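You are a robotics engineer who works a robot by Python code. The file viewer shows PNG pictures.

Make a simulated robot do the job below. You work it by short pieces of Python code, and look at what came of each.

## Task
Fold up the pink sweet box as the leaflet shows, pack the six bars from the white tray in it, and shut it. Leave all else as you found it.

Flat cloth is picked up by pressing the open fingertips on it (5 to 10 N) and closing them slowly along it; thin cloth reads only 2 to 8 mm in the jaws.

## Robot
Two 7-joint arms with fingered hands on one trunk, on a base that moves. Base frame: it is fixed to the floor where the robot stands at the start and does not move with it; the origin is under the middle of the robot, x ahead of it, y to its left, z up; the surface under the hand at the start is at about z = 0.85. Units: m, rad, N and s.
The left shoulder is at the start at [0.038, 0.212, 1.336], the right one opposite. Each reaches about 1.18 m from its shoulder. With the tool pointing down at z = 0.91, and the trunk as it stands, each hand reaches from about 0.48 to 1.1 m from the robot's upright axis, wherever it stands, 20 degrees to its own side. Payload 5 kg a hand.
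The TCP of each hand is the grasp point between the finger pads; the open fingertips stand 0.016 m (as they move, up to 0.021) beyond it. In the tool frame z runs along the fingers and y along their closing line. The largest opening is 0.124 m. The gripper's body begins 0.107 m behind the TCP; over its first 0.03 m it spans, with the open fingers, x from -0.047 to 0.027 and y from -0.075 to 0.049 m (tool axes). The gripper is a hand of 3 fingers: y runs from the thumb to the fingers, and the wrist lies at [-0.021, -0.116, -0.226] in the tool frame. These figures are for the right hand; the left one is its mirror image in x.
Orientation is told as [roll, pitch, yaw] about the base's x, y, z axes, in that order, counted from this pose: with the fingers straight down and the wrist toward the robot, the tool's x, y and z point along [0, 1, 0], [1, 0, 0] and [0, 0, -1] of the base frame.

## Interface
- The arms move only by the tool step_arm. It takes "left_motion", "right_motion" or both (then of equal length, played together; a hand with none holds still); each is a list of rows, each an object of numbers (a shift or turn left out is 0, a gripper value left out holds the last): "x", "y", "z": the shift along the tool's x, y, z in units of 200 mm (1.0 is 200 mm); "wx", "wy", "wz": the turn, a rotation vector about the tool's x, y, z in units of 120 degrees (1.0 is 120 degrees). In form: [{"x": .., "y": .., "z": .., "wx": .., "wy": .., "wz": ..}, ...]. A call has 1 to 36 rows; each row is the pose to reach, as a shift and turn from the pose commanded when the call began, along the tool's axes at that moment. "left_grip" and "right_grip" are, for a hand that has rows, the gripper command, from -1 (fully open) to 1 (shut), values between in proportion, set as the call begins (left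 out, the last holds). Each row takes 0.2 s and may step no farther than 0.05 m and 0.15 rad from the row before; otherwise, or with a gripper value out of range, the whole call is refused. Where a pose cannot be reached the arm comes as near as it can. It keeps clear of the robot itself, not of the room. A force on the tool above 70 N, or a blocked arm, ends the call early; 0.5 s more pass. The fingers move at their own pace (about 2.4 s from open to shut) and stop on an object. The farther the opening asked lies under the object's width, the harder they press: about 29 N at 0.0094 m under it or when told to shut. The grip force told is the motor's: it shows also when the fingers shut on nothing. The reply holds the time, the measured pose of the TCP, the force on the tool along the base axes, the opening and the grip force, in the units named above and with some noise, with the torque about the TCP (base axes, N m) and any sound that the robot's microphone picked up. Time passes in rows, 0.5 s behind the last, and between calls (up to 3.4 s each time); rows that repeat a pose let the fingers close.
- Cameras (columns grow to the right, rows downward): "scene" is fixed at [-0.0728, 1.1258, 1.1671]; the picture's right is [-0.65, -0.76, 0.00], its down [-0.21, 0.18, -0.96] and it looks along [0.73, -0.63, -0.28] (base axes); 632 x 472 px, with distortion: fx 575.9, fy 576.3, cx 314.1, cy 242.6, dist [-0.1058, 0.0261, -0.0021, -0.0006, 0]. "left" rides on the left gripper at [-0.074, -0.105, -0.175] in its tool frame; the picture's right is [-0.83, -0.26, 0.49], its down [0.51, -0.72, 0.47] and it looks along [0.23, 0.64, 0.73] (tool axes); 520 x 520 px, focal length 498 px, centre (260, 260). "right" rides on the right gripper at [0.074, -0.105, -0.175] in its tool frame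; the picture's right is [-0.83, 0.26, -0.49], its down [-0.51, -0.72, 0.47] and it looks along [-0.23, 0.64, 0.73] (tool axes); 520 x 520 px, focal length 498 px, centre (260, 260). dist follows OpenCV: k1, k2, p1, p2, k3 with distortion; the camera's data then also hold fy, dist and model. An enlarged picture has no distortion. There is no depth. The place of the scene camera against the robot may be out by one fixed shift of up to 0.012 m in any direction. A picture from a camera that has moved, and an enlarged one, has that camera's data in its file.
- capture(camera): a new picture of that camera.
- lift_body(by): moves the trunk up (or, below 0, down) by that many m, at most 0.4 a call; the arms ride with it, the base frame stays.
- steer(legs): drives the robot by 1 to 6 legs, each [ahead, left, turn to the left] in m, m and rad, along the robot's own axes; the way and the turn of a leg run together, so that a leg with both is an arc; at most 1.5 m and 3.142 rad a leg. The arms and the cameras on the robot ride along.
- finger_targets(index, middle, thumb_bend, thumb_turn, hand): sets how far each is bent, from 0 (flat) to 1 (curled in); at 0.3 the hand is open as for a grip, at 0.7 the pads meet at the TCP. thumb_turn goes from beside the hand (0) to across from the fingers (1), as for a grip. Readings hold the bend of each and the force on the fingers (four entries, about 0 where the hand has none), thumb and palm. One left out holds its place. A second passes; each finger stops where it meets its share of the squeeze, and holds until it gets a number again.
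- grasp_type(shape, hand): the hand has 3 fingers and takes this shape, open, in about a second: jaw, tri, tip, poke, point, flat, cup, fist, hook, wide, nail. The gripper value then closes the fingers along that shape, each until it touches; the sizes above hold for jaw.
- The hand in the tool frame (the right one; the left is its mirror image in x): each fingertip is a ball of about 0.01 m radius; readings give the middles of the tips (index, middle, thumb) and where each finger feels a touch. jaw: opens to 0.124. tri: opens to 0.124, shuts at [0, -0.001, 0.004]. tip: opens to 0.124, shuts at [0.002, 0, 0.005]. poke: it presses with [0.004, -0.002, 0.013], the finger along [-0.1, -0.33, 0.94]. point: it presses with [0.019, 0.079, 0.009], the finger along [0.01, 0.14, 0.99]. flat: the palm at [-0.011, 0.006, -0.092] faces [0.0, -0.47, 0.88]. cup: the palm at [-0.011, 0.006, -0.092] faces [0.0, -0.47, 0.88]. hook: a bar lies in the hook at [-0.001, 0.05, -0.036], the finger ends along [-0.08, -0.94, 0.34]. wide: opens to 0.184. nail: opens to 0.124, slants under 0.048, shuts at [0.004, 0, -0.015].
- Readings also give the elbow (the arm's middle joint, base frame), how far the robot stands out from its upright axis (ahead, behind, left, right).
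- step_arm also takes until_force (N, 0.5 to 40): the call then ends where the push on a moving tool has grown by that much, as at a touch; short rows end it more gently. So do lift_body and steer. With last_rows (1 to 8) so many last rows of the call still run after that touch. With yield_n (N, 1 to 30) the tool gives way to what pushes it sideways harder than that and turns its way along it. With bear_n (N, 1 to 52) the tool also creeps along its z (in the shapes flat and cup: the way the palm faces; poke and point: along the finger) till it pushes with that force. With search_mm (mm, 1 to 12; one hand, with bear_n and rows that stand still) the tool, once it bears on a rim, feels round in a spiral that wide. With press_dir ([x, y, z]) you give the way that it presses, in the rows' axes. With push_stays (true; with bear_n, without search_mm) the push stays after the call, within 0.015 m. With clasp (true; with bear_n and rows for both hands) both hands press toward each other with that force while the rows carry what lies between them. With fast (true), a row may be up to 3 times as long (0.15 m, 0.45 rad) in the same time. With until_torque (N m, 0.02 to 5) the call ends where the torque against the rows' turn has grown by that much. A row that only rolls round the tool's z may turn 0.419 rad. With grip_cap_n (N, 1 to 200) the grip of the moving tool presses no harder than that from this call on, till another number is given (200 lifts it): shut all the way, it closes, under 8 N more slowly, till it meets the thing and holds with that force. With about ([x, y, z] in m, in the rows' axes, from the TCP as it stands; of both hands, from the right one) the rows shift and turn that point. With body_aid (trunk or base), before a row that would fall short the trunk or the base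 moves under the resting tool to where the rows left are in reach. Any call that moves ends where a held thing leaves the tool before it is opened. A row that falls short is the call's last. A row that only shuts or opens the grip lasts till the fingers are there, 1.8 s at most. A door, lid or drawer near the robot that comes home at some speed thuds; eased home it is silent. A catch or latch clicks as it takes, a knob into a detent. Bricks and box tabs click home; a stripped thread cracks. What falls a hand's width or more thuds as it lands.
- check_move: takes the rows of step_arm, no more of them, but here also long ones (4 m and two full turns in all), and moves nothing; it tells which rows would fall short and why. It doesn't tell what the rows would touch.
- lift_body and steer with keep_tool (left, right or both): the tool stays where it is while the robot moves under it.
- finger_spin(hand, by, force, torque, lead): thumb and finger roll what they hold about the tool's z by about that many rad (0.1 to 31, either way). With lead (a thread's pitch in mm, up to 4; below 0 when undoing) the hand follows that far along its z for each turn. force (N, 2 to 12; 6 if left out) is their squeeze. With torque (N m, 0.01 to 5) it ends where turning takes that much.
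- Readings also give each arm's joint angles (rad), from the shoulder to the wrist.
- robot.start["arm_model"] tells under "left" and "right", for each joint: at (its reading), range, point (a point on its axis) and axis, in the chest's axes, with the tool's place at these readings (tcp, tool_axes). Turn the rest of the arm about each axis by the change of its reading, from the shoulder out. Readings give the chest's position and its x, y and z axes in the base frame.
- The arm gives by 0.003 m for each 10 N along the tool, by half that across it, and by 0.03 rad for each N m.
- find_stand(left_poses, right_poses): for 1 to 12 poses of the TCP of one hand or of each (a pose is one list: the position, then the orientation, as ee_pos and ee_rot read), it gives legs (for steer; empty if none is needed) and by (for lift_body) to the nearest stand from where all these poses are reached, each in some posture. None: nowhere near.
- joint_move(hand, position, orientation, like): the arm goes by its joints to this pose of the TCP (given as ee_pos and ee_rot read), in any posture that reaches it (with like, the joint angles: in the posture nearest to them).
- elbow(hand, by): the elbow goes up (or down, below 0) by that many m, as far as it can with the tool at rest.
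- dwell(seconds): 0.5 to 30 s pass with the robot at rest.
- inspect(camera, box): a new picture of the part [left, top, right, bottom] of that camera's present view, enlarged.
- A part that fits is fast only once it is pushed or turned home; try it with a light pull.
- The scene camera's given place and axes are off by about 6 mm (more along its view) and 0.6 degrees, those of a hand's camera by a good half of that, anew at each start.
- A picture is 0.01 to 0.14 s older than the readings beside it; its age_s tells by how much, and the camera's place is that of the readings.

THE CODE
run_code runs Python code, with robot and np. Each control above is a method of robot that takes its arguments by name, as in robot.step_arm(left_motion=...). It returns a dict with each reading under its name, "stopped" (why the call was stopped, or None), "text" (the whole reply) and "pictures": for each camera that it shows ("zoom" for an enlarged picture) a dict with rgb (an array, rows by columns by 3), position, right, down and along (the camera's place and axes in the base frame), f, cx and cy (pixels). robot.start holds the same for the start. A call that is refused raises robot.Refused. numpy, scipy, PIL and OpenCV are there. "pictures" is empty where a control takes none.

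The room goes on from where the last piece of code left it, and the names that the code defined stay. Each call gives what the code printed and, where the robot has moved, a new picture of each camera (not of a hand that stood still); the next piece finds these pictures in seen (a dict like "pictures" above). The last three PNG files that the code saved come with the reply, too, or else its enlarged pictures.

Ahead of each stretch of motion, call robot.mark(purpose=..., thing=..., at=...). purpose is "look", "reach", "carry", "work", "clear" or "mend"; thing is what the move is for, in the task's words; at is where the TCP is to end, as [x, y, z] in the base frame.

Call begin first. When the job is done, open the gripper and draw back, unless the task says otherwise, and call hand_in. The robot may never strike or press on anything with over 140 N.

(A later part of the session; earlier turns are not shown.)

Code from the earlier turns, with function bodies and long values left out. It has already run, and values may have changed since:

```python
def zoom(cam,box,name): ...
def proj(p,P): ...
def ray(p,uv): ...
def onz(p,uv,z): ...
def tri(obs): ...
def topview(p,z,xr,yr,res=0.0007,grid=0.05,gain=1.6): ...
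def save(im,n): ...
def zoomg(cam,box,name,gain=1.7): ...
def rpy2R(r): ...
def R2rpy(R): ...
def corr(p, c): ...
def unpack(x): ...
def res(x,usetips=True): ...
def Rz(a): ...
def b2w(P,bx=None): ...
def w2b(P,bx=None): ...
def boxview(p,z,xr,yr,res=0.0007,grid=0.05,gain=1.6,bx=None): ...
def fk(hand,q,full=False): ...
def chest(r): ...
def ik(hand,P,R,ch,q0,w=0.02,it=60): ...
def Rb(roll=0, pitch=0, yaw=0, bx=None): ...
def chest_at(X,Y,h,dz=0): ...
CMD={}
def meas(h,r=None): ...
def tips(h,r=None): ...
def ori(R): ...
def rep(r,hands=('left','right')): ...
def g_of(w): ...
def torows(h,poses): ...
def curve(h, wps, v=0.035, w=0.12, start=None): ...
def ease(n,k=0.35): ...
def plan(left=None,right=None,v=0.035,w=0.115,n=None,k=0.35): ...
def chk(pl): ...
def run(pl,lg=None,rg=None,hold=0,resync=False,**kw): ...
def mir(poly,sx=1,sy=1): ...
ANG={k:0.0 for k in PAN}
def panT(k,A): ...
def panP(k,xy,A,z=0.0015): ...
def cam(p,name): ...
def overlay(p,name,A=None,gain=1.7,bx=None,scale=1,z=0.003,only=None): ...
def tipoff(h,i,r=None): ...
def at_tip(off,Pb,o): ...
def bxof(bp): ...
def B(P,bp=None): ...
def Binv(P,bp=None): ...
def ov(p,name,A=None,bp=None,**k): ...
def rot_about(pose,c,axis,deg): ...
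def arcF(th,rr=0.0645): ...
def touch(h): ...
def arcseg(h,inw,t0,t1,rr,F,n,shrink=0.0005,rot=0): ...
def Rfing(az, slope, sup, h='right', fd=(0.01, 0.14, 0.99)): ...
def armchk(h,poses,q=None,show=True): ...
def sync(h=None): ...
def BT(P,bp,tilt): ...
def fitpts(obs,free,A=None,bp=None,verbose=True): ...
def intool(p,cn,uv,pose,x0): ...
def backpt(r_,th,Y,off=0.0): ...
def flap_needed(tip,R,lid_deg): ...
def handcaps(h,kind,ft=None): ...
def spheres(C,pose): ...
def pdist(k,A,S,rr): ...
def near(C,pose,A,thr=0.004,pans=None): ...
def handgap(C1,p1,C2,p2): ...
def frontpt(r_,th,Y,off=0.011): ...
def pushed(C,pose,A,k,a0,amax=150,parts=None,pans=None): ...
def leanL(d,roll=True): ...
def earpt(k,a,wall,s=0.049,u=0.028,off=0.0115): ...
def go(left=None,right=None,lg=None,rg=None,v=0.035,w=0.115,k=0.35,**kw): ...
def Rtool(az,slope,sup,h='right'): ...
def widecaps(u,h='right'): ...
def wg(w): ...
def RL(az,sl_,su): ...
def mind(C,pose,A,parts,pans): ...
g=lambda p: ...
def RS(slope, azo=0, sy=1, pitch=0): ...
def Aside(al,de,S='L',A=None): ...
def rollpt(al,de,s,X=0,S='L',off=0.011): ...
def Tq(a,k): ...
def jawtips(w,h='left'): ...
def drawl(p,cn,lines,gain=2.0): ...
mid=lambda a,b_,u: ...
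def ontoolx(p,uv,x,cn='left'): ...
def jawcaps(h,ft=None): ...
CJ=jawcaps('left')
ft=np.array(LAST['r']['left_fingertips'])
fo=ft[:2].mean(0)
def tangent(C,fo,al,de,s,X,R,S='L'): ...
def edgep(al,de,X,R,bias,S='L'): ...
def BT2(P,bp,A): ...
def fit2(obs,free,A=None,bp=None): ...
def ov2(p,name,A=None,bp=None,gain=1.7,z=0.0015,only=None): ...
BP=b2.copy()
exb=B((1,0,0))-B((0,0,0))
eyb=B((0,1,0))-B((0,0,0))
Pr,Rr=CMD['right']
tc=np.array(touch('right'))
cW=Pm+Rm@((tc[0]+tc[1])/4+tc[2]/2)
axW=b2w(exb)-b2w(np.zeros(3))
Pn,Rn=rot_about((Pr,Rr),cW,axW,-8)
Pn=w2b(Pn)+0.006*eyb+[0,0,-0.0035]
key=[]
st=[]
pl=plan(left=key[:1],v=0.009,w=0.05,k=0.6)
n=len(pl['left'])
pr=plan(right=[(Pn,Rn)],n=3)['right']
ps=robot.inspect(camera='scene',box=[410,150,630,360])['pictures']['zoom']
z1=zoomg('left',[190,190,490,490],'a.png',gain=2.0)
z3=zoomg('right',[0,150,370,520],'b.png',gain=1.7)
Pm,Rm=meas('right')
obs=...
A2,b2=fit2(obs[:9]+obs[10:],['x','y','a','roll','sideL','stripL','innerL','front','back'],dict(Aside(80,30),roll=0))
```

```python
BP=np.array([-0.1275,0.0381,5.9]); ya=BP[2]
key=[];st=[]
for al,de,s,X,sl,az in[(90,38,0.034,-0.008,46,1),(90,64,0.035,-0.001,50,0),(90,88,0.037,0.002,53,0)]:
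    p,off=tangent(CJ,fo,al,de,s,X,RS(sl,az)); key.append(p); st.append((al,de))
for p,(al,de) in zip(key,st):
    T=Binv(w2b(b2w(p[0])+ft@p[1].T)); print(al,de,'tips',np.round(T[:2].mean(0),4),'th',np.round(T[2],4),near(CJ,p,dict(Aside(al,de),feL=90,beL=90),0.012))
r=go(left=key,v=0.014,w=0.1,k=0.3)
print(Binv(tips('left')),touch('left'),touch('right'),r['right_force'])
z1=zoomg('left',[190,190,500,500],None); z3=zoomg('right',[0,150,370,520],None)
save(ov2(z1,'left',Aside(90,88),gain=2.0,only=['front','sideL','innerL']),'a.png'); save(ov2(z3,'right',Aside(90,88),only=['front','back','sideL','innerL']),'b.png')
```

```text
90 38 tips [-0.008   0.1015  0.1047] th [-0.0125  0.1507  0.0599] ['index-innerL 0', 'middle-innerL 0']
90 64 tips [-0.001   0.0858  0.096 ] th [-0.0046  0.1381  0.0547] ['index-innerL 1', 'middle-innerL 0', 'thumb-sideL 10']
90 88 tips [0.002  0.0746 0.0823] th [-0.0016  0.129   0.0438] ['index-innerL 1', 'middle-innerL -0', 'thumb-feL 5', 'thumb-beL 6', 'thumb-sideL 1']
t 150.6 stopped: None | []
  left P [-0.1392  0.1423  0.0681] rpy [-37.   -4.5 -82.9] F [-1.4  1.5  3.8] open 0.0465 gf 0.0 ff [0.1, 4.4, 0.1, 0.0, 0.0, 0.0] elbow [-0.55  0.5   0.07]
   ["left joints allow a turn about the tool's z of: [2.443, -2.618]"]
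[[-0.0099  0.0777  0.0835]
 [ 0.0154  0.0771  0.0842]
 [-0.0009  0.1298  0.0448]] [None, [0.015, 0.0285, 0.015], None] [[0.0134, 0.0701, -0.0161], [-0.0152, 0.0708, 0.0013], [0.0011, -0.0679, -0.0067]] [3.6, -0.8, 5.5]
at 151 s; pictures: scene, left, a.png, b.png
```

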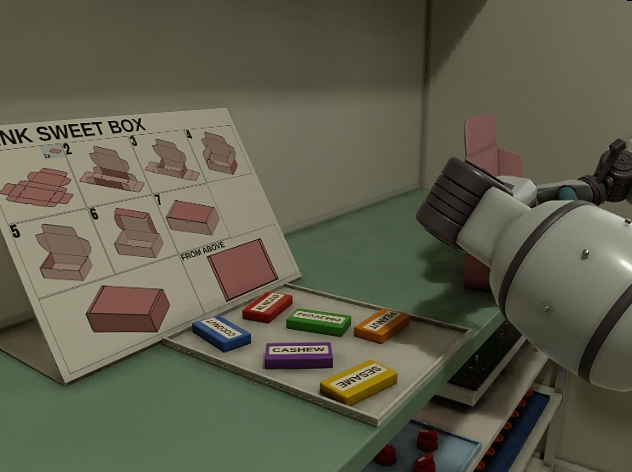

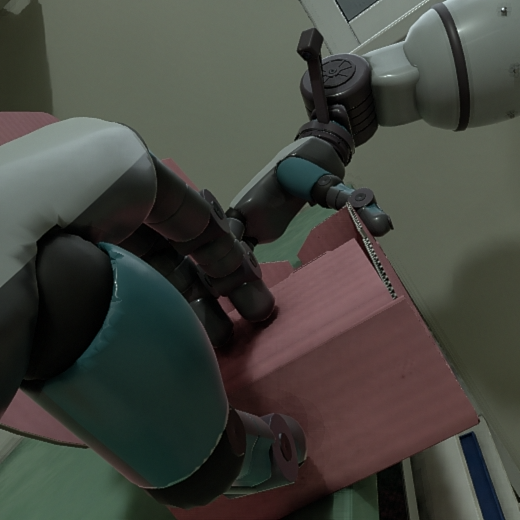

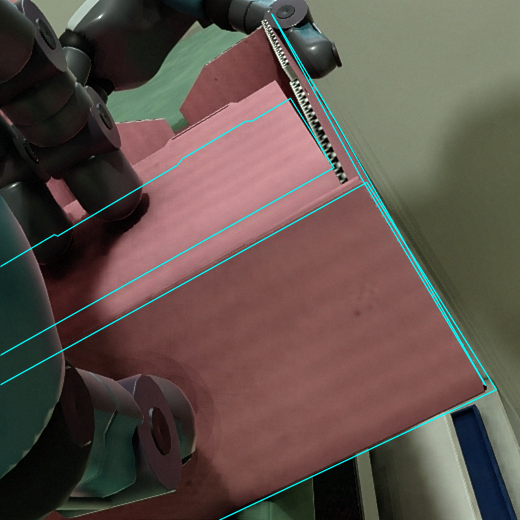

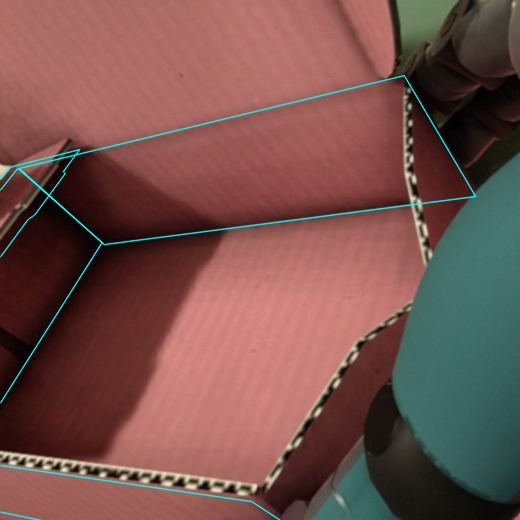

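```python
z1=zoomg('left',[310,190,440,320],'a.png',gain=2.0); z3=zoomg('right',[0,220,130,350],'b.png',gain=2.0); z4=zoomg('left',[190,190,500,500],'c.png',gain=2.0)
```

```text
at 151 s; pictures: a.png, b.png, c.png
```

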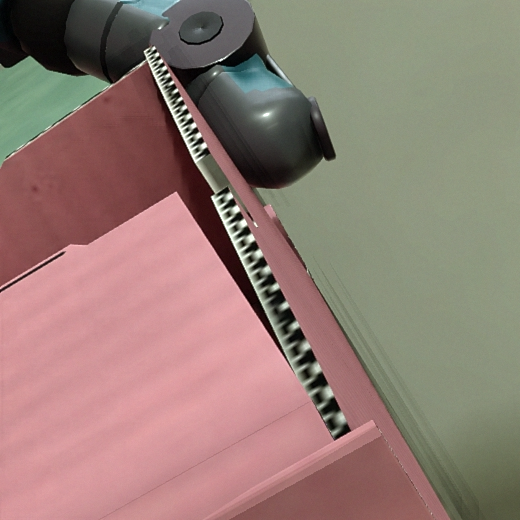

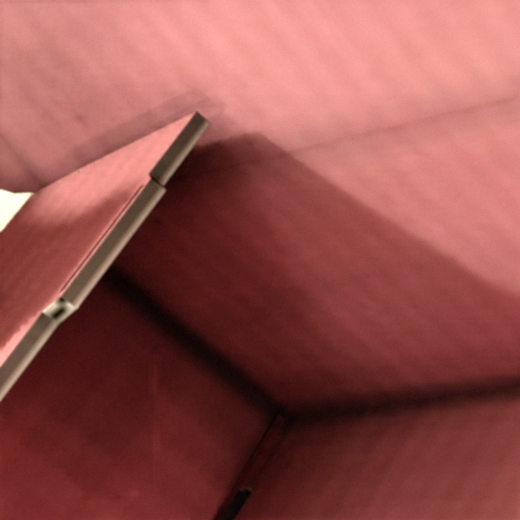

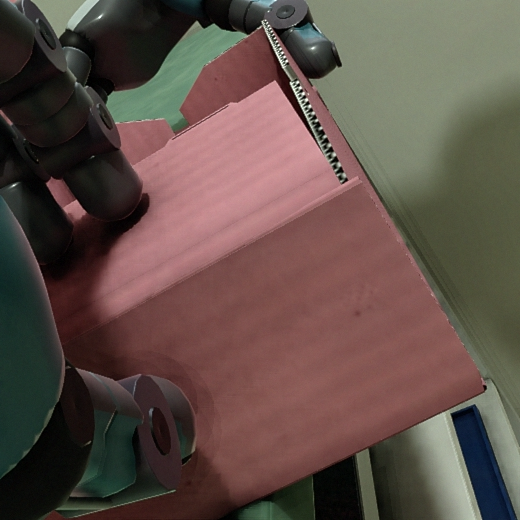

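```python
def jawtips(w,h='left'):
    u=w/0.124; s=-1 if h=='left' else 1
    return np.array([[s*0.008,0.0105+0.061*u,0.005],[-s*0.015,0.010+0.061*u,0.0055],[0,-0.0115-0.061*u,0.0035]])
def thumbrows(h,sy,Y0,Y1,z0,z1,s0,s1,w0,w1,n,X=-0.0015):
    out=[]
    for i,u in enumerate(ease(n,0.3)):
        w=max(w1,w0-0.052*0.2*(i+1)); Y=Y0+(Y1-Y0)*min(1,(i+1)/2)
        p=at_tip(jawtips(w,h)[2],B((X,sy*Y,z0+(z1-z0)*u)),RS(s0+(s1-s0)*u,0,sy)); out.append((b2w(p[0]),p[1]))
    return out
rows=thumbrows('left',1,0.129,0.127,0.0438,0.040,53,81,0.045,0.034,6)
for p in rows: print(np.round(Binv(w2b(p[0]+jawtips(0.034)@p[1].T))[1:],4).tolist(),near(CJ,(w2b(p[0]),p[1]),ANG,0.012,pans=['lid','dustL','front','back']),handgap(CJ,(w2b(p[0]),p[1]),widecaps(1.0),(w2b(CMD['right'][0]),CMD['right'][1])))
Pr,Rr=CMD['right']; pr=[(Pr+np.array([0,0,0.002]),Rr)]*6
r=run({'left':rows,'right':pr},lg=0.034,rg=wg(0.145))
print(Binv(tips('left')),touch('left'),touch('right'),r['right_force'])
z1=zoomg('left',[190,190,520,520],None); z3=zoomg('right',[0,200,260,460],None)
save(ov2(z1,'left',Aside(90,132),gain=2.0,only=['front','sideL','innerL']),'a.png'); save(ov2(z3,'right',Aside(90,132),only=['front','back','sideL','innerL']),'b.png')
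```

```text
[[0.0135, 0.0806, 0.0718], [-0.0015, 0.1278, 0.0434]] [] (0.173, 'middle-index')
[[0.0135, 0.0777, 0.0669], [-0.0015, 0.127, 0.0426]] [] (0.168, 'middle-index')
[[0.0135, 0.0756, 0.0615], [-0.0015, 0.127, 0.0419]] [] (0.162, 'middle-index')
[[0.0135, 0.074, 0.056], [-0.0015, 0.127, 0.0412]] [] (0.154, 'middle-index')
[[0.0135, 0.073, 0.0508], [-0.0015, 0.127, 0.0405]] [] (0.148, 'middle-index')
[[0.0135, 0.0724, 0.0466], [-0.0015, 0.127, 0.04]] [] (0.144, 'middle-index')
t 152.3 stopped: None | []
  left P [-0.1386  0.1384  0.0482] rpy [ -8.9  -1.  -84. ] F [-0.4 -0.3  1.9] open 0.0368 gf 4.9 ff [2.3, 0.3, 0.1, 0.0, 0.8, 0.0] elbow [-0.48  0.52  0.11]
  right P [-0.1176 -0.0687  0.0356] rpy [59.5 10.8 12.5] F [0.4 0.4 0.6] open 0.146 gf 0.1 ff [1.3, 0.0, 0.0, 0.0, 0.8, 0.1] elbow [-0.64 -0.29  0.03]
   ["left joints allow a turn about the tool's z of: [2.793, -2.793]", "right joints allow a turn about the tool's z of: [2.793, -3.142]"]
[[-0.0098  0.0747  0.0479]
 [ 0.0151  0.073   0.0489]
 [-0.001   0.1259  0.0413]] [[-0.0092, 0.0183, 0.0088], None, [0.0009, -0.0149, 0.0035]] [[0.0124, 0.0713, -0.0173], None, [0.0012, -0.0719, -0.0081]] [0.3, 0.5, 0.6]
at 152 s; pictures: scene, right, left, a.png, b.png
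```

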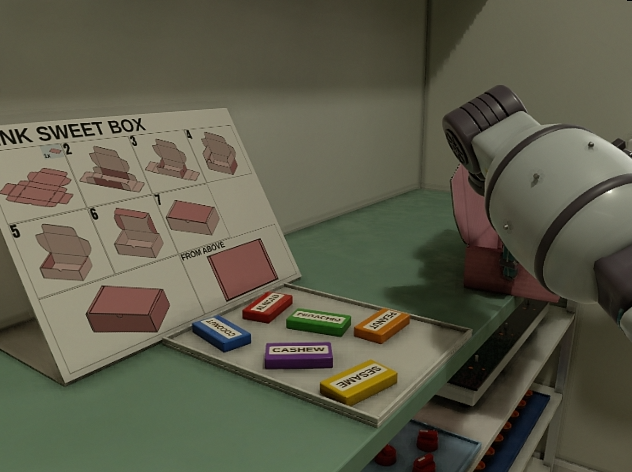

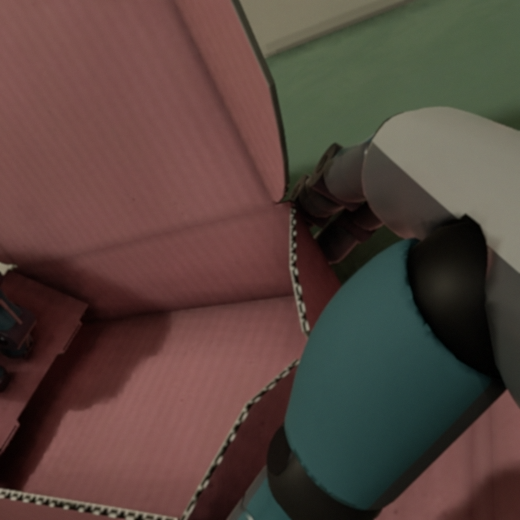

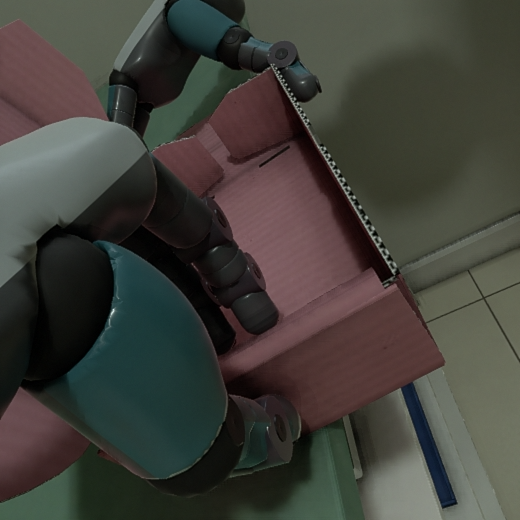

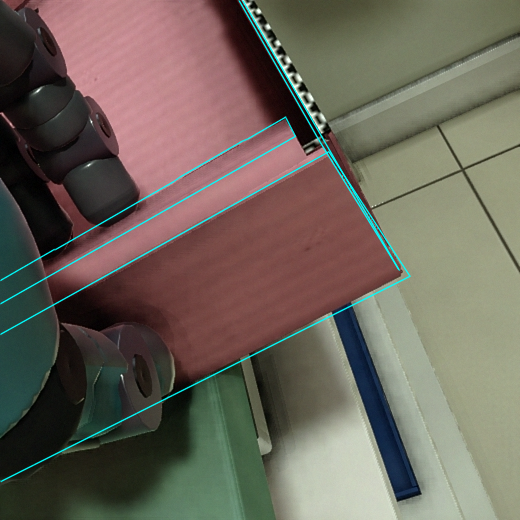

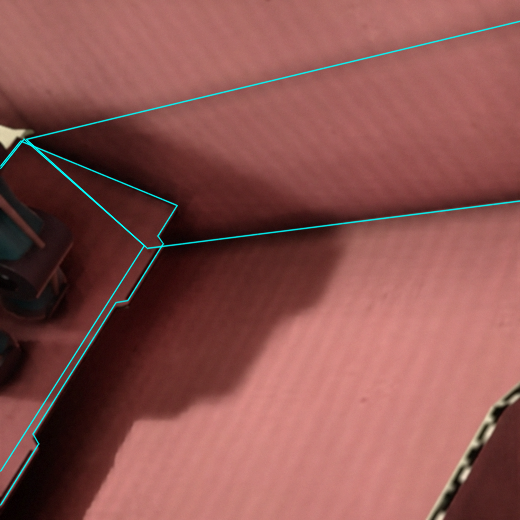

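```python
rows=thumbrows('left',1,0.127,0.1265,0.040,0.027,81,92,0.034,0.010,4)
Pr,Rr=CMD['right']
r=run({'left':rows,'right':[(Pr,Rr)]*4},lg=0.0,rg=wg(0.1418),hold=3,grip_cap_n=15)
print(Binv(tips('left')),touch('left'),touch('right'),r['right_force']); print(r['text'][-900:])
z1=zoomg('left',[190,190,520,520],None); z3=zoomg('right',[0,260,260,520],None)
save(ov2(z1,'left',Aside(90,180),gain=2.0,only=['front','sideL']),'a.png'); save(np.clip(z3['rgb']*2.2,0,255).astype(np.uint8),'b.png')
```

```text
t 153.7 stopped: stopped in row 4 (left hand): the held thing left the tool; the commanded pose is now the measured one | []
  left P [-0.1402  0.149   0.0359] rpy [ -1.9  -0.3 -84. ] F [-0.1 -3.1  0. ] open 0.025 gf 10.0 ff [2.7, 0.4, 0.0, 0.0, 2.1, 0.0] elbow [-0.47  0.52  0.12]
  right P [-0.1179 -0.0668  0.0359] rpy [59.5 10.9 12.7] F [-0.9  0.4  1.2] open 0.142 gf 9.7 ff [5.6, 2.3, 0.0, 0.0, 8.1, 0.1] elbow [-0.64 -0.29  0.03]
   ["left joints allow a turn about the tool's z of: [2.967, -2.793]", "right joints allow a turn about the tool's z of: [2.793, -3.142]", 'stopped in row 4 (left hand): the held thing left the tool; the commanded pose is now the measured one']
[[-0.0107  0.0915  0.0325]
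 [ 0.0145  0.0906  0.0321]
 [-0.0026  0.1288  0.0335]] [[-0.0089, 0.0116, 0.0063], [0.016, 0.0119, 0.0059], [-0.0003, -0.0087, 0.0018]] [[0.0107, 0.0697, -0.0142], [-0.0152, 0.0709, 0.0018], [0.002, -0.0682, -0.0036]] [-1.0, 0.2, 1.2]
e: wide
right_bend: [0.28, 0.27, 0.18, 0.97]
right_finger forces: [5.6, 2.3, 0.0, 0.0, 8.1, 0.1]
right_fingertips: [[0.0089, 0.0791, -0.0007], [-0.0145, 0.0785, -0.0006], [0.0012, -0.0772, -0.0021]]
right_touch: [[0.0107, 0.0697, -0.0142], [-0.0152, 0.0709, 0.0018], [0.002, -0.0682, -0.0036]]
right_joint angles: [0.284, 0.339, 0.054, 1.864, 1.29, -1.145, 0.241]
right_elbow: [-0.0395, -0.1619, 0.8832]
left joints allow a turn about the tool's z of: [2.967, -2.793]
right joints allow a turn about the tool's z of: [2.793, -3.142]
trunk travel left (down, up): [-0.519, 0.044]
robot x, y, heading: [-0.2034, 0.1841, 0.234]
stands out: [0.704, 0.26, 0.535, 0.476]
chest position: [-0.1822, 0.1889, 1.34]
chest axes: [[0.933, 0.2232, -0.2821], [-0.2328, 0.9725, -0.0005], [0.2743, 0.0661, 0.9594]]
stopped in row 4 (left hand): the held thing left the tool; the commanded pose is now the measured one
at 154 s; pictures: scene, right, left, a.png, b.png
```

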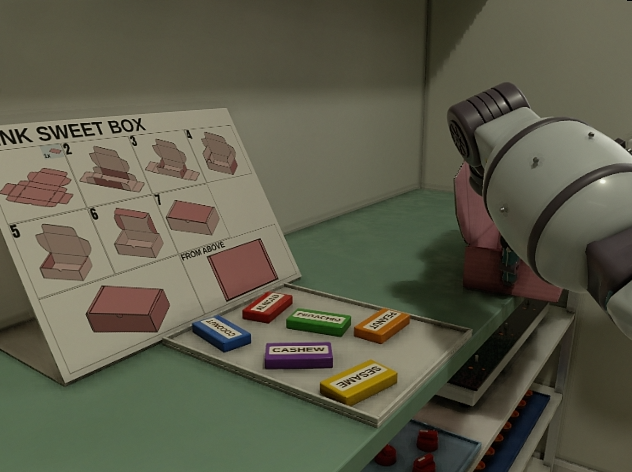

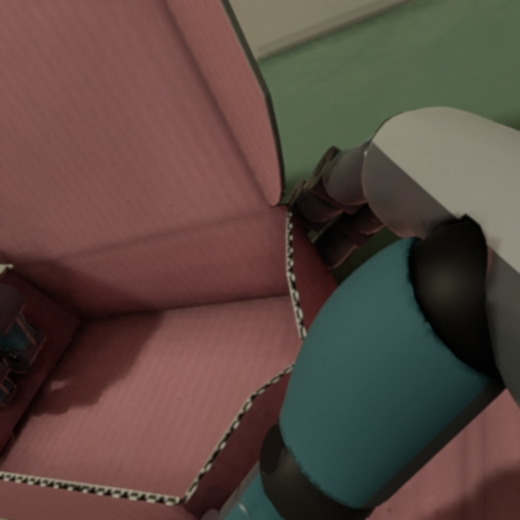

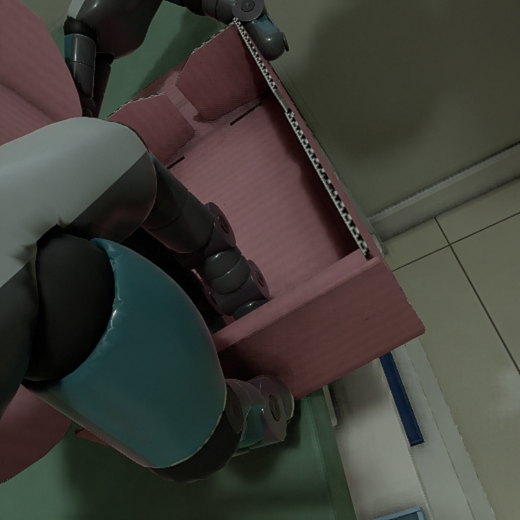

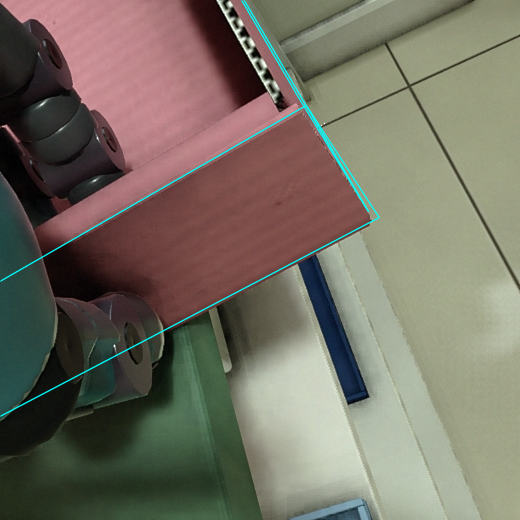

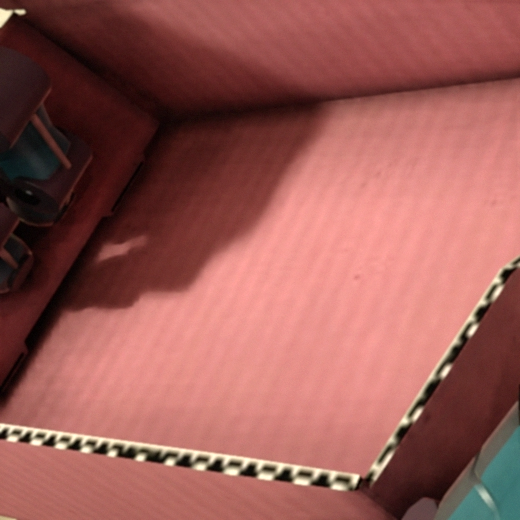

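```python
c=robot.capture(camera='right'); print(c['text'][:1500]); print([k for k in c])
```

```text
taken
['stopped', 'text', 'taken', 'pictures']
at 154 s; pictures: none, as the robot has not moved
```

```python
sync('left'); P,R=CMD['left']; print(Binv(w2b(P)))
p1=(B((-0.0015,0.1105,0.031)),RS(91,0))
pl=plan(left=[p1],n=3)
r=run(pl,lg=0.0,hold=3,grip_cap_n=20)
print(Binv(tips('left')),touch('left'),r['right_force'],r['right_opening'])
z3=zoomg('right',[0,260,260,520],'b.png',2.2)
```

```text
[-0.0012  0.1121  0.0359]
t 155.3 stopped: None | []
  left P [-0.1389  0.1464  0.0351] rpy [  0.9  -0.  -83.9] F [-0.3  2.6  9. ] open 0.0192 gf 19.6 ff [10.3, 3.8, 0.0, 0.0, 16.3, 0.0] elbow [-0.46  0.52  0.12]
   ["left joints allow a turn about the tool's z of: [2.967, -2.967]"]
[[-0.0082  0.0928  0.0305]
 [ 0.0156  0.0921  0.0307]
 [-0.0005  0.1253  0.0334]] [[-0.0075, 0.0096, 0.0058], [0.0167, 0.0098, 0.005], [-0.0005, -0.0077, 0.0018]] [0.3, -1.9, 0.4] 0.141
at 155 s; pictures: scene, left, b.png
```

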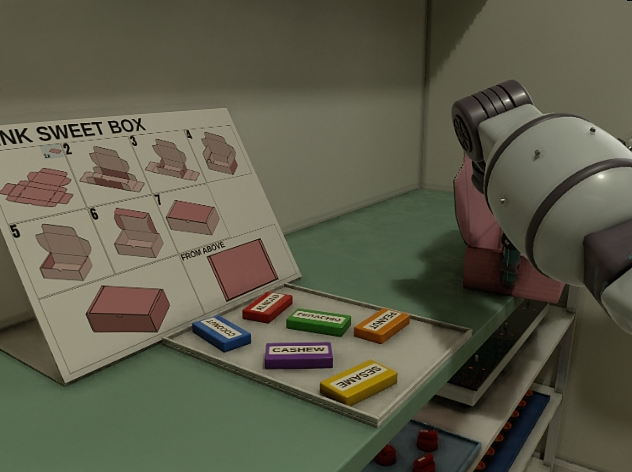

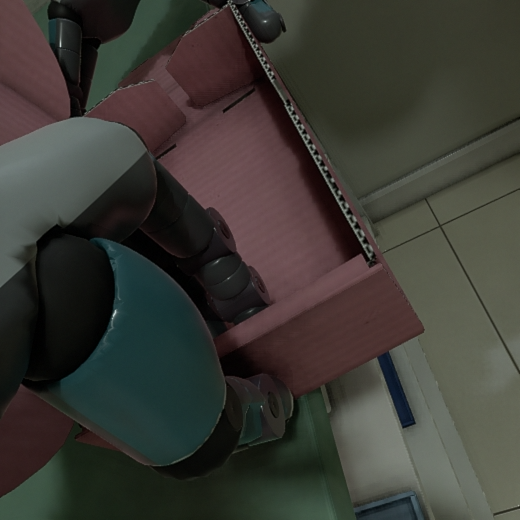

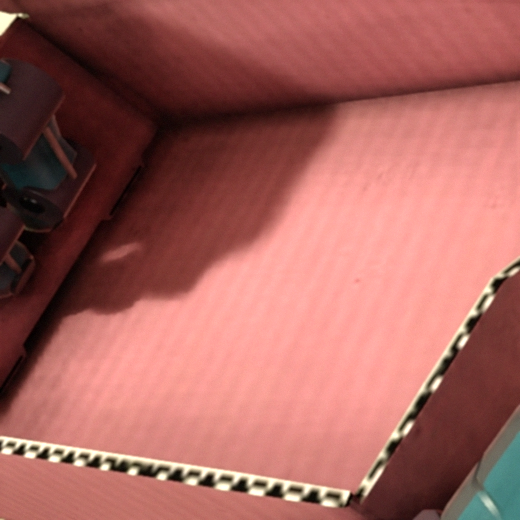

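```python
p1=(B((-0.0015,0.1135,0.038)),RS(83,0))
pl=plan(left=[p1],n=3)
r=run(pl,hold=3)
print(Binv(tips('left')),touch('left'),r['right_force'],r['right_opening'])
z3=zoomg('right',[0,260,260,520],'b.png',2.2); z1=zoomg('left',[300,220,440,360],'a.png',2.2)
```

```text
t 158.4 stopped: None | []
  left P [-0.1404  0.1502  0.039 ] rpy [ -6.8  -0.7 -84.2] F [-1.   3.  -0.5] open 0.0127 gf 19.7 ff [9.2, 3.3, 0.0, 0.0, 15.5, 0.0] elbow [-0.48  0.53  0.11]
   ["left joints allow a turn about the tool's z of: [2.793, -2.793]"]
[[-0.0106  0.0992  0.0371]
 [ 0.0139  0.0979  0.0362]
 [-0.002   0.1239  0.0374]] [[-0.0085, 0.0059, 0.0031], [0.0151, 0.0066, 0.0033], [-0.0007, -0.0028, 0.0014]] [1.3, -2.5, -0.8] 0.1401
at 158 s; pictures: scene, left, b.png, a.png
```

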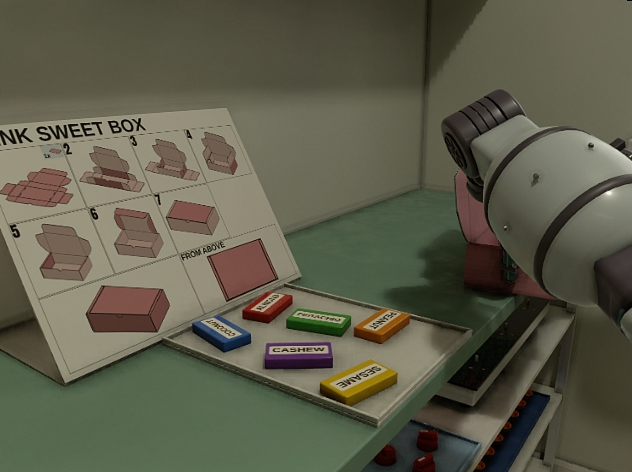

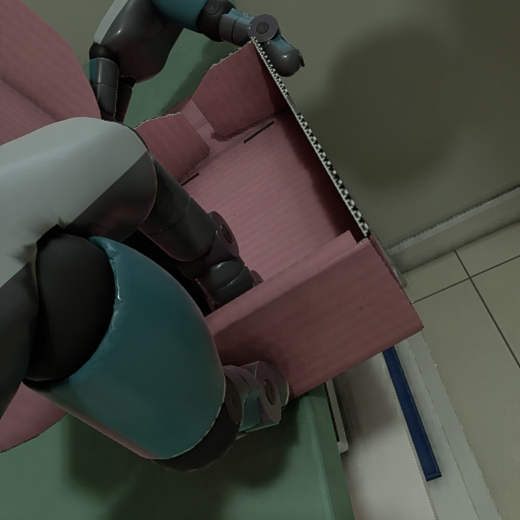

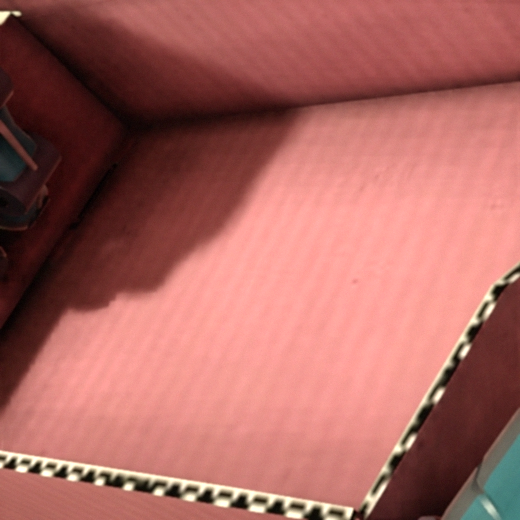

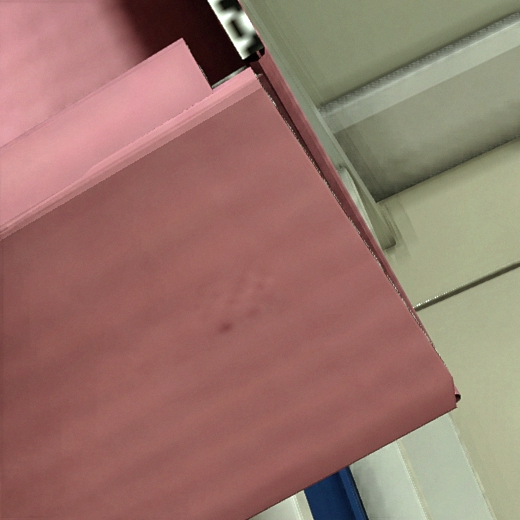

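```python
p1=(B((-0.0005,0.1125,0.031)),RS(97,0))
pl=plan(left=[p1],n=4)
r=run(pl,hold=2)
print(Binv(tips('left')),touch('left'),r['right_force'],r['right_opening'])
z3=zoomg('right',[0,260,260,520],'b.png',2.2); z1=zoomg('left',[300,220,440,360],'a.png',2.2)
```

```text
t 159.7 stopped: None | []
  left P [-0.1395  0.1485  0.0344] rpy [  7.1   0.7 -83.8] F [-1.8  2.8  6.9] open 0.0128 gf 20.0 ff [11.1, 3.4, 0.0, 0.1, 16.8, 0.0] elbow [-0.44  0.52  0.13]
   ["left joints allow a turn about the tool's z of: [2.967, -2.967]"]
[[-0.0088  0.0998  0.0291]
 [ 0.0146  0.0971  0.0302]
 [-0.0017  0.1234  0.0339]] [[-0.0094, 0.0058, 0.0051], [0.0147, 0.006, 0.0038], [-0.0002, -0.0036, 0.0011]] [1.8, -2.1, -0.1] 0.1401
at 160 s; pictures: scene, left, b.png, a.png
```

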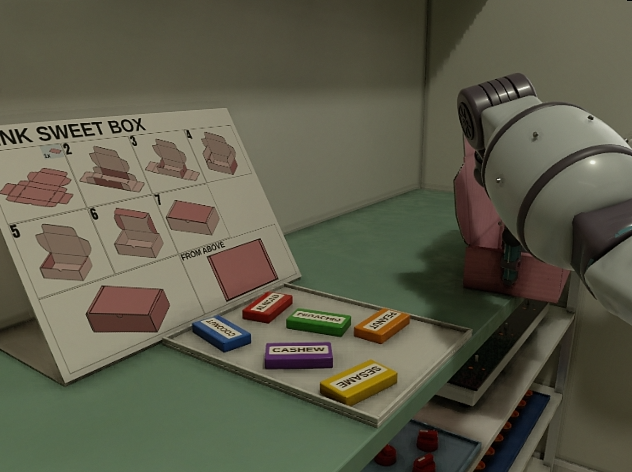

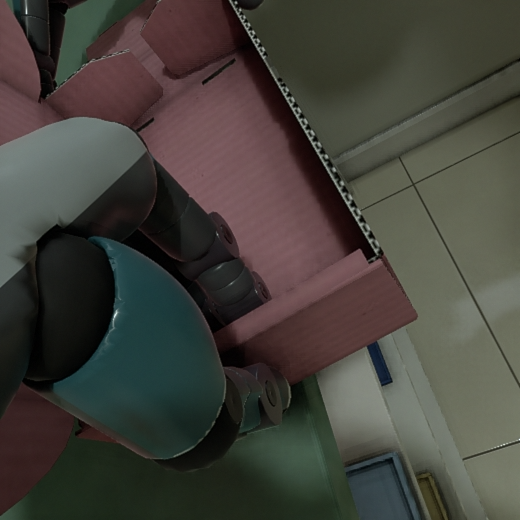

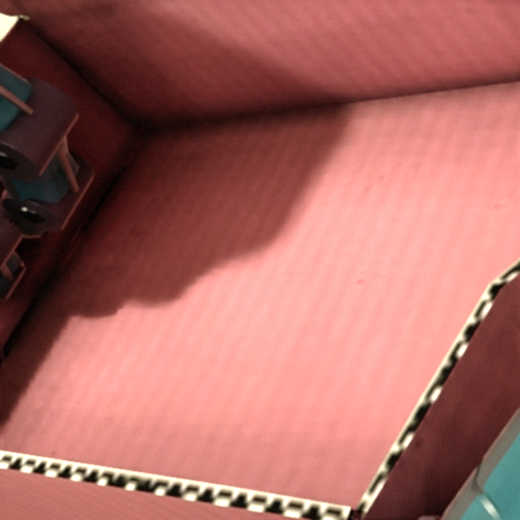

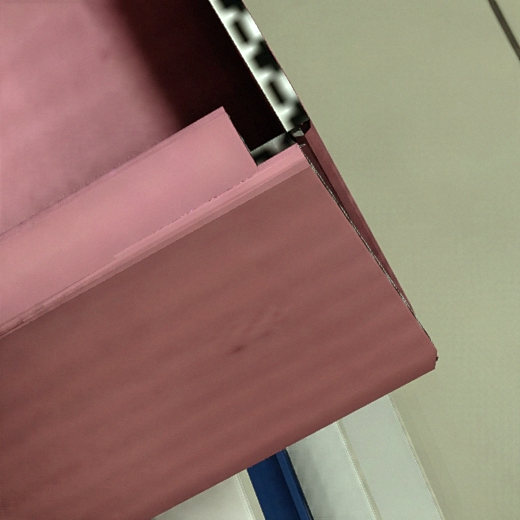

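```python
print(r['text'])
z3=zoomg('right',[0,310,90,400],'a.png',4.0); z4=zoomg('right',[0,390,90,480],'b.png',4.0); z5=zoomg('right',[0,250,90,340],'c.png',3.0)
```

```text
clock: 159.7
left_ee_pos: [0.3405, 0.3866, 0.8845]
left_ee_rot: [0.001, 0.124, -1.221]
left_force: [-2.4, 2.3, 6.9]
left_mean force: [-2.01, 1.77, 6.07]
left_wrist_torque: [-0.17, 0.01, 0.02]
left_opening: 0.0128
left_gripper_force: 20.0
left_shape: jaw
left_bend: [0.7, 0.69, 0.67, 1.0]
left_finger forces: [11.1, 3.4, 0.0, 0.1, 16.8, 0.0]
left_fingertips: [[-0.0082, 0.0117, 0.0039], [0.0152, 0.0144, 0.0025], [-0.001, -0.0122, 0.0021]]
left_touch: [[-0.0094, 0.0058, 0.0051], [0.0147, 0.006, 0.0038], [-0.0002, -0.0036, 0.0011]]
left_joint angles: [0.791, 0.527, -0.628, 1.915, 1.086, -1.541, -0.621]
left_elbow: [-0.0387, 0.6712, 0.978]
right_ee_pos: [0.4133, 0.1816, 0.886]
right_ee_rot: [1.05, 0.0, 0.35]
right_force: [1.8, -2.1, -0.1]
right_mean force: [1.26, -2.07, 0.66]
right_wrist_torque: [0.02, 0.0, -0.1]
right_opening: 0.1401
right_gripper_force: 0.6
right_shape: wide
right_bend: [0.26, 0.27, 0.08, 0.98]
right_finger forces: [2.7, 0.1, 0.0, 0.1, 1.1, 0.0]
right_fingertips: [[0.0093, 0.0813, -0.001], [-0.015, 0.0807, -0.0001], [-0.0003, -0.0822, -0.0036]]
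right_touch: [[0.0121, 0.0695, -0.0158], -, [0.001, -0.0721, -0.0066]]
right_joint angles: [0.283, 0.339, 0.058, 1.864, 1.288, -1.141, 0.243]
right_elbow: [-0.0403, -0.1606, 0.8836]
left joints allow a turn about the tool's z of: [2.967, -2.967]
trunk travel left (down, up): [-0.519, 0.044]
robot x, y, heading: [-0.2034, 0.184, 0.234]
stands out: [0.704, 0.26, 0.527, 0.477]
chest position: [-0.1824, 0.1891, 1.3404]
chest axes: [[0.9332, 0.2234, -0.2815], [-0.2328, 0.9725, 0.0], [0.2738, 0.0655, 0.9596]]
at 160 s; pictures: a.png, b.png, c.png
```

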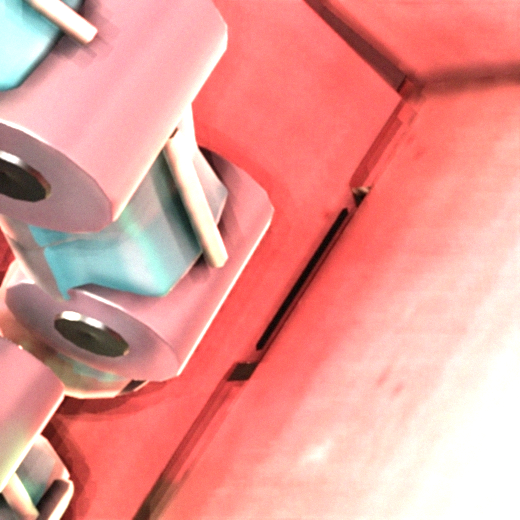

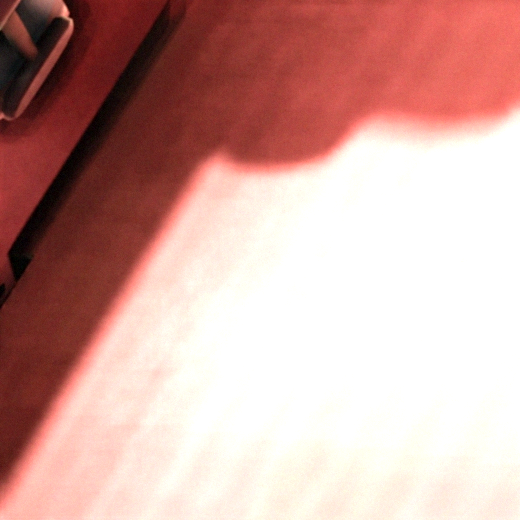

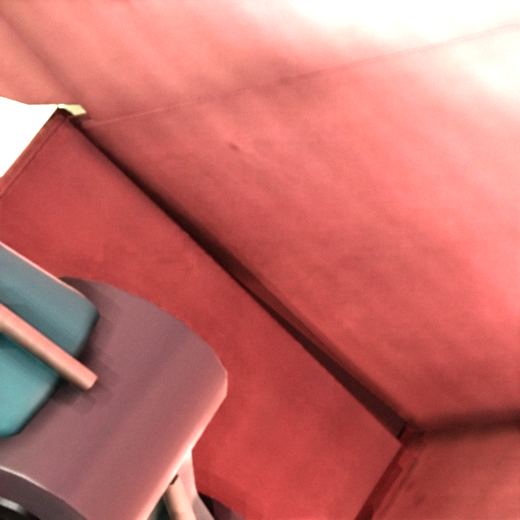

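```python
p1=(B((0.0,0.1135,0.021)),RS(99,0))
pl=plan(left=[p1],n=5)
r=run(pl,hold=1)
print(Binv(tips('left')),touch('left'),r['right_force'],r['right_opening'])
z3=zoomg('right',[0,310,90,400],'a.png',4.0); z1=zoomg('left',[300,220,440,360],'b.png',2.2)
```

```text
t 161.4 stopped: None | ['heard: click, click']
  left P [-0.1395  0.1474  0.0297] rpy [  8.5   1.  -83.9] F [-0.9 -1.2 20.5] open 0.0127 gf 20.0 ff [14.1, 4.0, 0.0, 0.0, 17.6, 0.1] elbow [-0.44  0.51  0.13]
   ["left joints allow a turn about the tool's z of: [2.967, -2.967]", 'heard: click, click']
[[-0.0091  0.0993  0.0249]
 [ 0.0144  0.0987  0.0252]
 [-0.0003  0.1234  0.0296]] [[-0.0077, 0.0054, 0.0037], [0.0147, 0.0056, 0.0031], [-0.0007, -0.0051, 0.0016]] [1.1, -0.8, 0.5] 0.1414
at 161 s; pictures: scene, left, a.png, b.png
```

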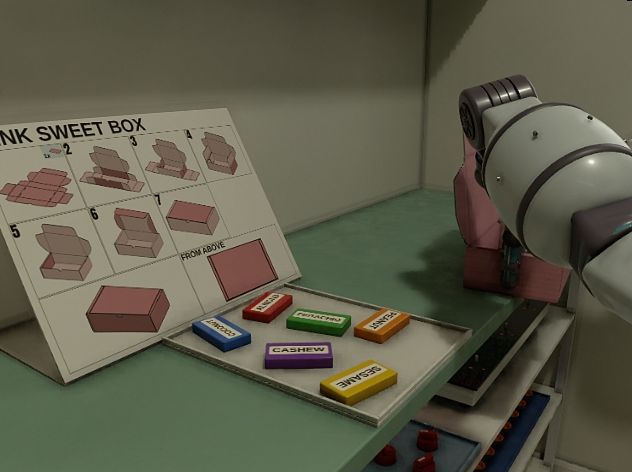

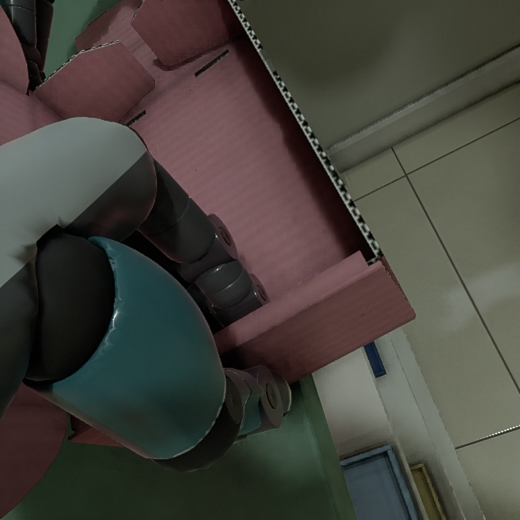

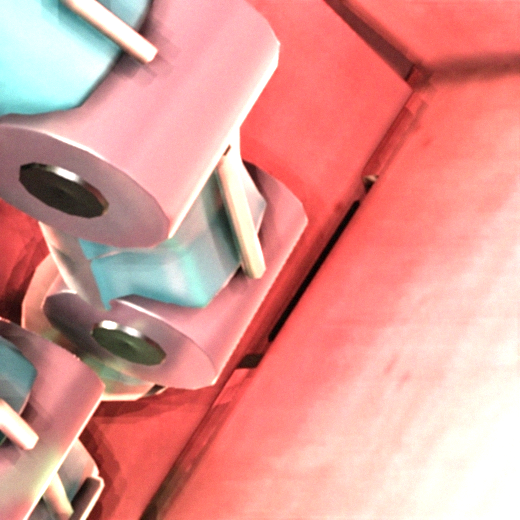

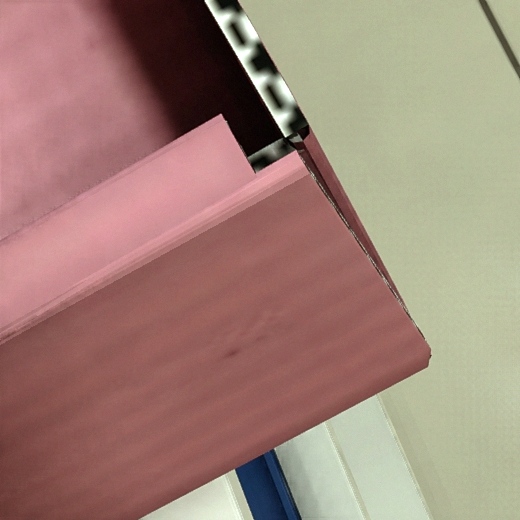

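```python
ANG.update(sideL=90,stripL=90,innerL=90,feL=90,beL=90,front=88,back=89)
BP=np.array([-0.1275,0.036,5.9]); ya=BP[2]; BP0=BP.copy(); BP1=np.array([-0.1275,0.108,-6.0])
Pl,Rl=meas('left'); Pl=w2b(Pl)+[0,0,0.002]
Pr,Rr=CMD['right']; Pr=w2b(Pr)
eyb=B((0,1,0))-B((0,0,0))
wr1=[(Pr-0.06*eyb+[0,0,0.004],Rr)]
pl1=plan(left=[(Pl,Rl)],right=wr1,v=0.016,k=0.8); n=len(pl1['left']); print(n)
for i,p in enumerate(pl1['right']): print(near(widecaps(0.6 if i else 1),(w2b(p[0]),p[1]),ANG,0.008))
def moved(pose,b0,b1,extra=0):
    Q=Rz(np.radians(b1[2]-b0[2]+extra)); return (B(Binv(pose[0],b0),b1),Q@pose[1])
lgoal=moved((Pl,Rl),BP0,BP1,-2)
BP=BP1.copy()
ftR=jawtips(0.045,'right'); foR=ftR[:2].mean(0); CJR=jawcaps('right',ftR); RgR=RS(12,18,-1)
wr2=[at_tip(foR,B((-0.05,-0.275,0.07)),mid(Rr,RgR,0.35)),at_tip(foR,B((-0.08,-0.292,0.02)),mid(Rr,RgR,0.8)),at_tip(foR,B((-0.055,-0.28,-0.024)),RgR)]
armchk('right',wr1+wr2+[at_tip(foR,B((-0.035,-0.233,-0.025)),RgR),at_tip(foR,B((-0.027,-0.161,0.09)),RS(33,6,-1)),at_tip(foR,B((0,-0.075,0.08)),RS(53,0,-1)),(B((0,-0.112,0.03)),RS(99,0,-1))])
armchk('left',[lgoal]); BP=BP0.copy()
```

```text
4
['index-back 0', 'index-beR 1', 'middle-back 2', 'middle-beR 2', 'thumb-front 2', 'thumb-feR 3']
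[]
[]
[]
right [-0.112 -0.126  0.04 ] err 0.000 0.000 marg 0.71 [ 0.29  0.51  0.03  1.8   1.46 -1.07  0.2 ] elbow [-0.64 -0.36  0.07] wrist [-0.2  -0.34  0.13]
right [-0.236 -0.168  0.059] err 0.000 0.000 marg 0.54 [-0.03  0.36  0.33  1.97  1.81 -1.09 -0.51] elbow [-0.79 -0.31  0.05] wrist [-0.35 -0.39  0.1 ]
right [-0.254 -0.183 -0.007] err 0.000 0.000 marg 0.55 [ 0.05  0.19  0.42  1.64  2.14 -1.46 -1.41] elbow [-0.76 -0.23  0.02] wrist [-0.36 -0.41 -0.05]
right [-0.219 -0.174 -0.055] err 0.000 0.000 marg 0.35 [ 0.2   0.2   0.35  1.34  2.22 -1.65 -1.79] elbow [-0.68 -0.24  0.02] wrist [-0.3  -0.41 -0.12]
right [-0.195 -0.129 -0.056] err 0.000 0.000 marg 0.41 [ 0.23  0.16  0.3   1.35  2.18 -1.6  -1.81] elbow [-0.67 -0.21  0.01] wrist [-0.27 -0.36 -0.12]
right [-0.179 -0.07   0.066] err 0.000 0.000 marg 0.66 [ 0.27  0.38  0.07  1.77  1.98 -1.35 -1.39] elbow [-0.65 -0.31  0.04] wrist [-0.21 -0.32  0.09]
right [-0.142  0.005  0.065] err 0.000 0.000 marg 0.70 [ 0.51  0.53 -0.29  1.81  1.74 -1.21 -1.15] elbow [-0.55 -0.36  0.08] wrist [-0.14 -0.22  0.18]
right [-0.139 -0.003  0.03 ] err 0.000 0.000 marg 0.61 [ 1.06  0.73 -1.01  1.9   1.26 -1.29 -0.52] elbow [-0.4  -0.43  0.23] wrist [-0.13 -0.08  0.27]
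left [-0.116  0.219  0.032] err 0.000 0.000 marg 0.67 [ 1.09  0.78 -1.01  1.8   1.45 -1.34 -0.89] elbow [-0.4   0.61  0.25] wrist [-0.08  0.3   0.27]
at 161 s; pictures: none, as the robot has not moved
```

```python
robot.mark(purpose='clear',thing='front and back walls of the box',at=list(b2w(wr1[-1][0])))
r=run(pl1,rg=wg(0.165))
if not r['stopped']:
    robot.mark(purpose='work',thing='the box: slide its right panel over the table edge',at=list(b2w(lgoal[0])))
    pr=plan(right=wr2,v=0.035,w=0.115)['right']; n=len(pr); pll=plan(left=[lgoal],n=min(n,10),k=0.8)['left']; print(n)
    r=run({'left':pll+[pll[-1]]*(n-len(pll)),'right':pr},rg=wg(0.045))
    print(r['right_fingertips'],r['right_bend'],touch('left'))
    ps=robot.inspect(camera='scene',box=[380,150,630,380])['pictures']['zoom']; save(ov2(ps,'scene',ANG,BP1,gain=1.6),'a.png')
    z1=zoomg('left',[0,0,520,520],None); z3=zoomg('right',[0,0,520,520],None)
    save(ov2(z1,'left',ANG,BP1),'b.png'); save(ov2(z3,'right',ANG,BP1),'c.png')
```

```text
t 163.3 stopped: None | []
  left P [-0.1387  0.1455  0.0324] rpy [  8.5   1.2 -84. ] F [ 1.  -0.  -0.2] open 0.0109 gf 20.1 ff [11.6, 3.3, 0.0, 0.0, 14.7, 0.1] elbow [-0.44  0.51  0.13]
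  right P [-0.1109 -0.1278  0.0383] rpy [59.6 10.7 12.4] F [-0.6 -0.2  0.5] open 0.1661 gf 0.1 ff [0.0, 0.0, 0.0, 0.1, 0.1, 0.0] elbow [-0.64 -0.32  0.04]
   ["left joints allow a turn about the tool's z of: [2.967, -2.967]", "right joints allow a turn about the tool's z of: [2.793, -2.967]"]
13
t 166.4 stopped: None | []
  left P [-0.1159  0.2181  0.0321] rpy [  8.5  -1.1 -98. ] F [0.5 0.2 0.8] open 0.0108 gf 19.6 ff [11.5, 3.6, 0.0, 0.0, 15.0, 0.0] elbow [-0.43  0.55  0.16]
  right P [-0.2199 -0.174  -0.0565] rpy [ 63.3 -63.   24.5] F [-0.2 -0.1 -0.6] open 0.045 gf 0.1 ff [0.0, 0.0, 0.1, 0.0, 0.0, 0.0] elbow [-0.69 -0.24  0.02]
   ["left joints allow a turn about the tool's z of: [2.618, -3.316]", "right joints allow a turn about the tool's z of: [1.745, -1.396]"]
[[0.0083, 0.0319, 0.0047], [-0.0162, 0.0318, 0.0048], [-0.0004, -0.0331, 0.0034]] [0.56, 0.56, 0.55, 1.0] [[-0.008, 0.0051, 0.0049], [0.0149, 0.0049, 0.0038], [-0.0007, -0.0049, 0.0014]]
at 166 s; pictures: scene, right, left, a.png, b.png, c.png
```

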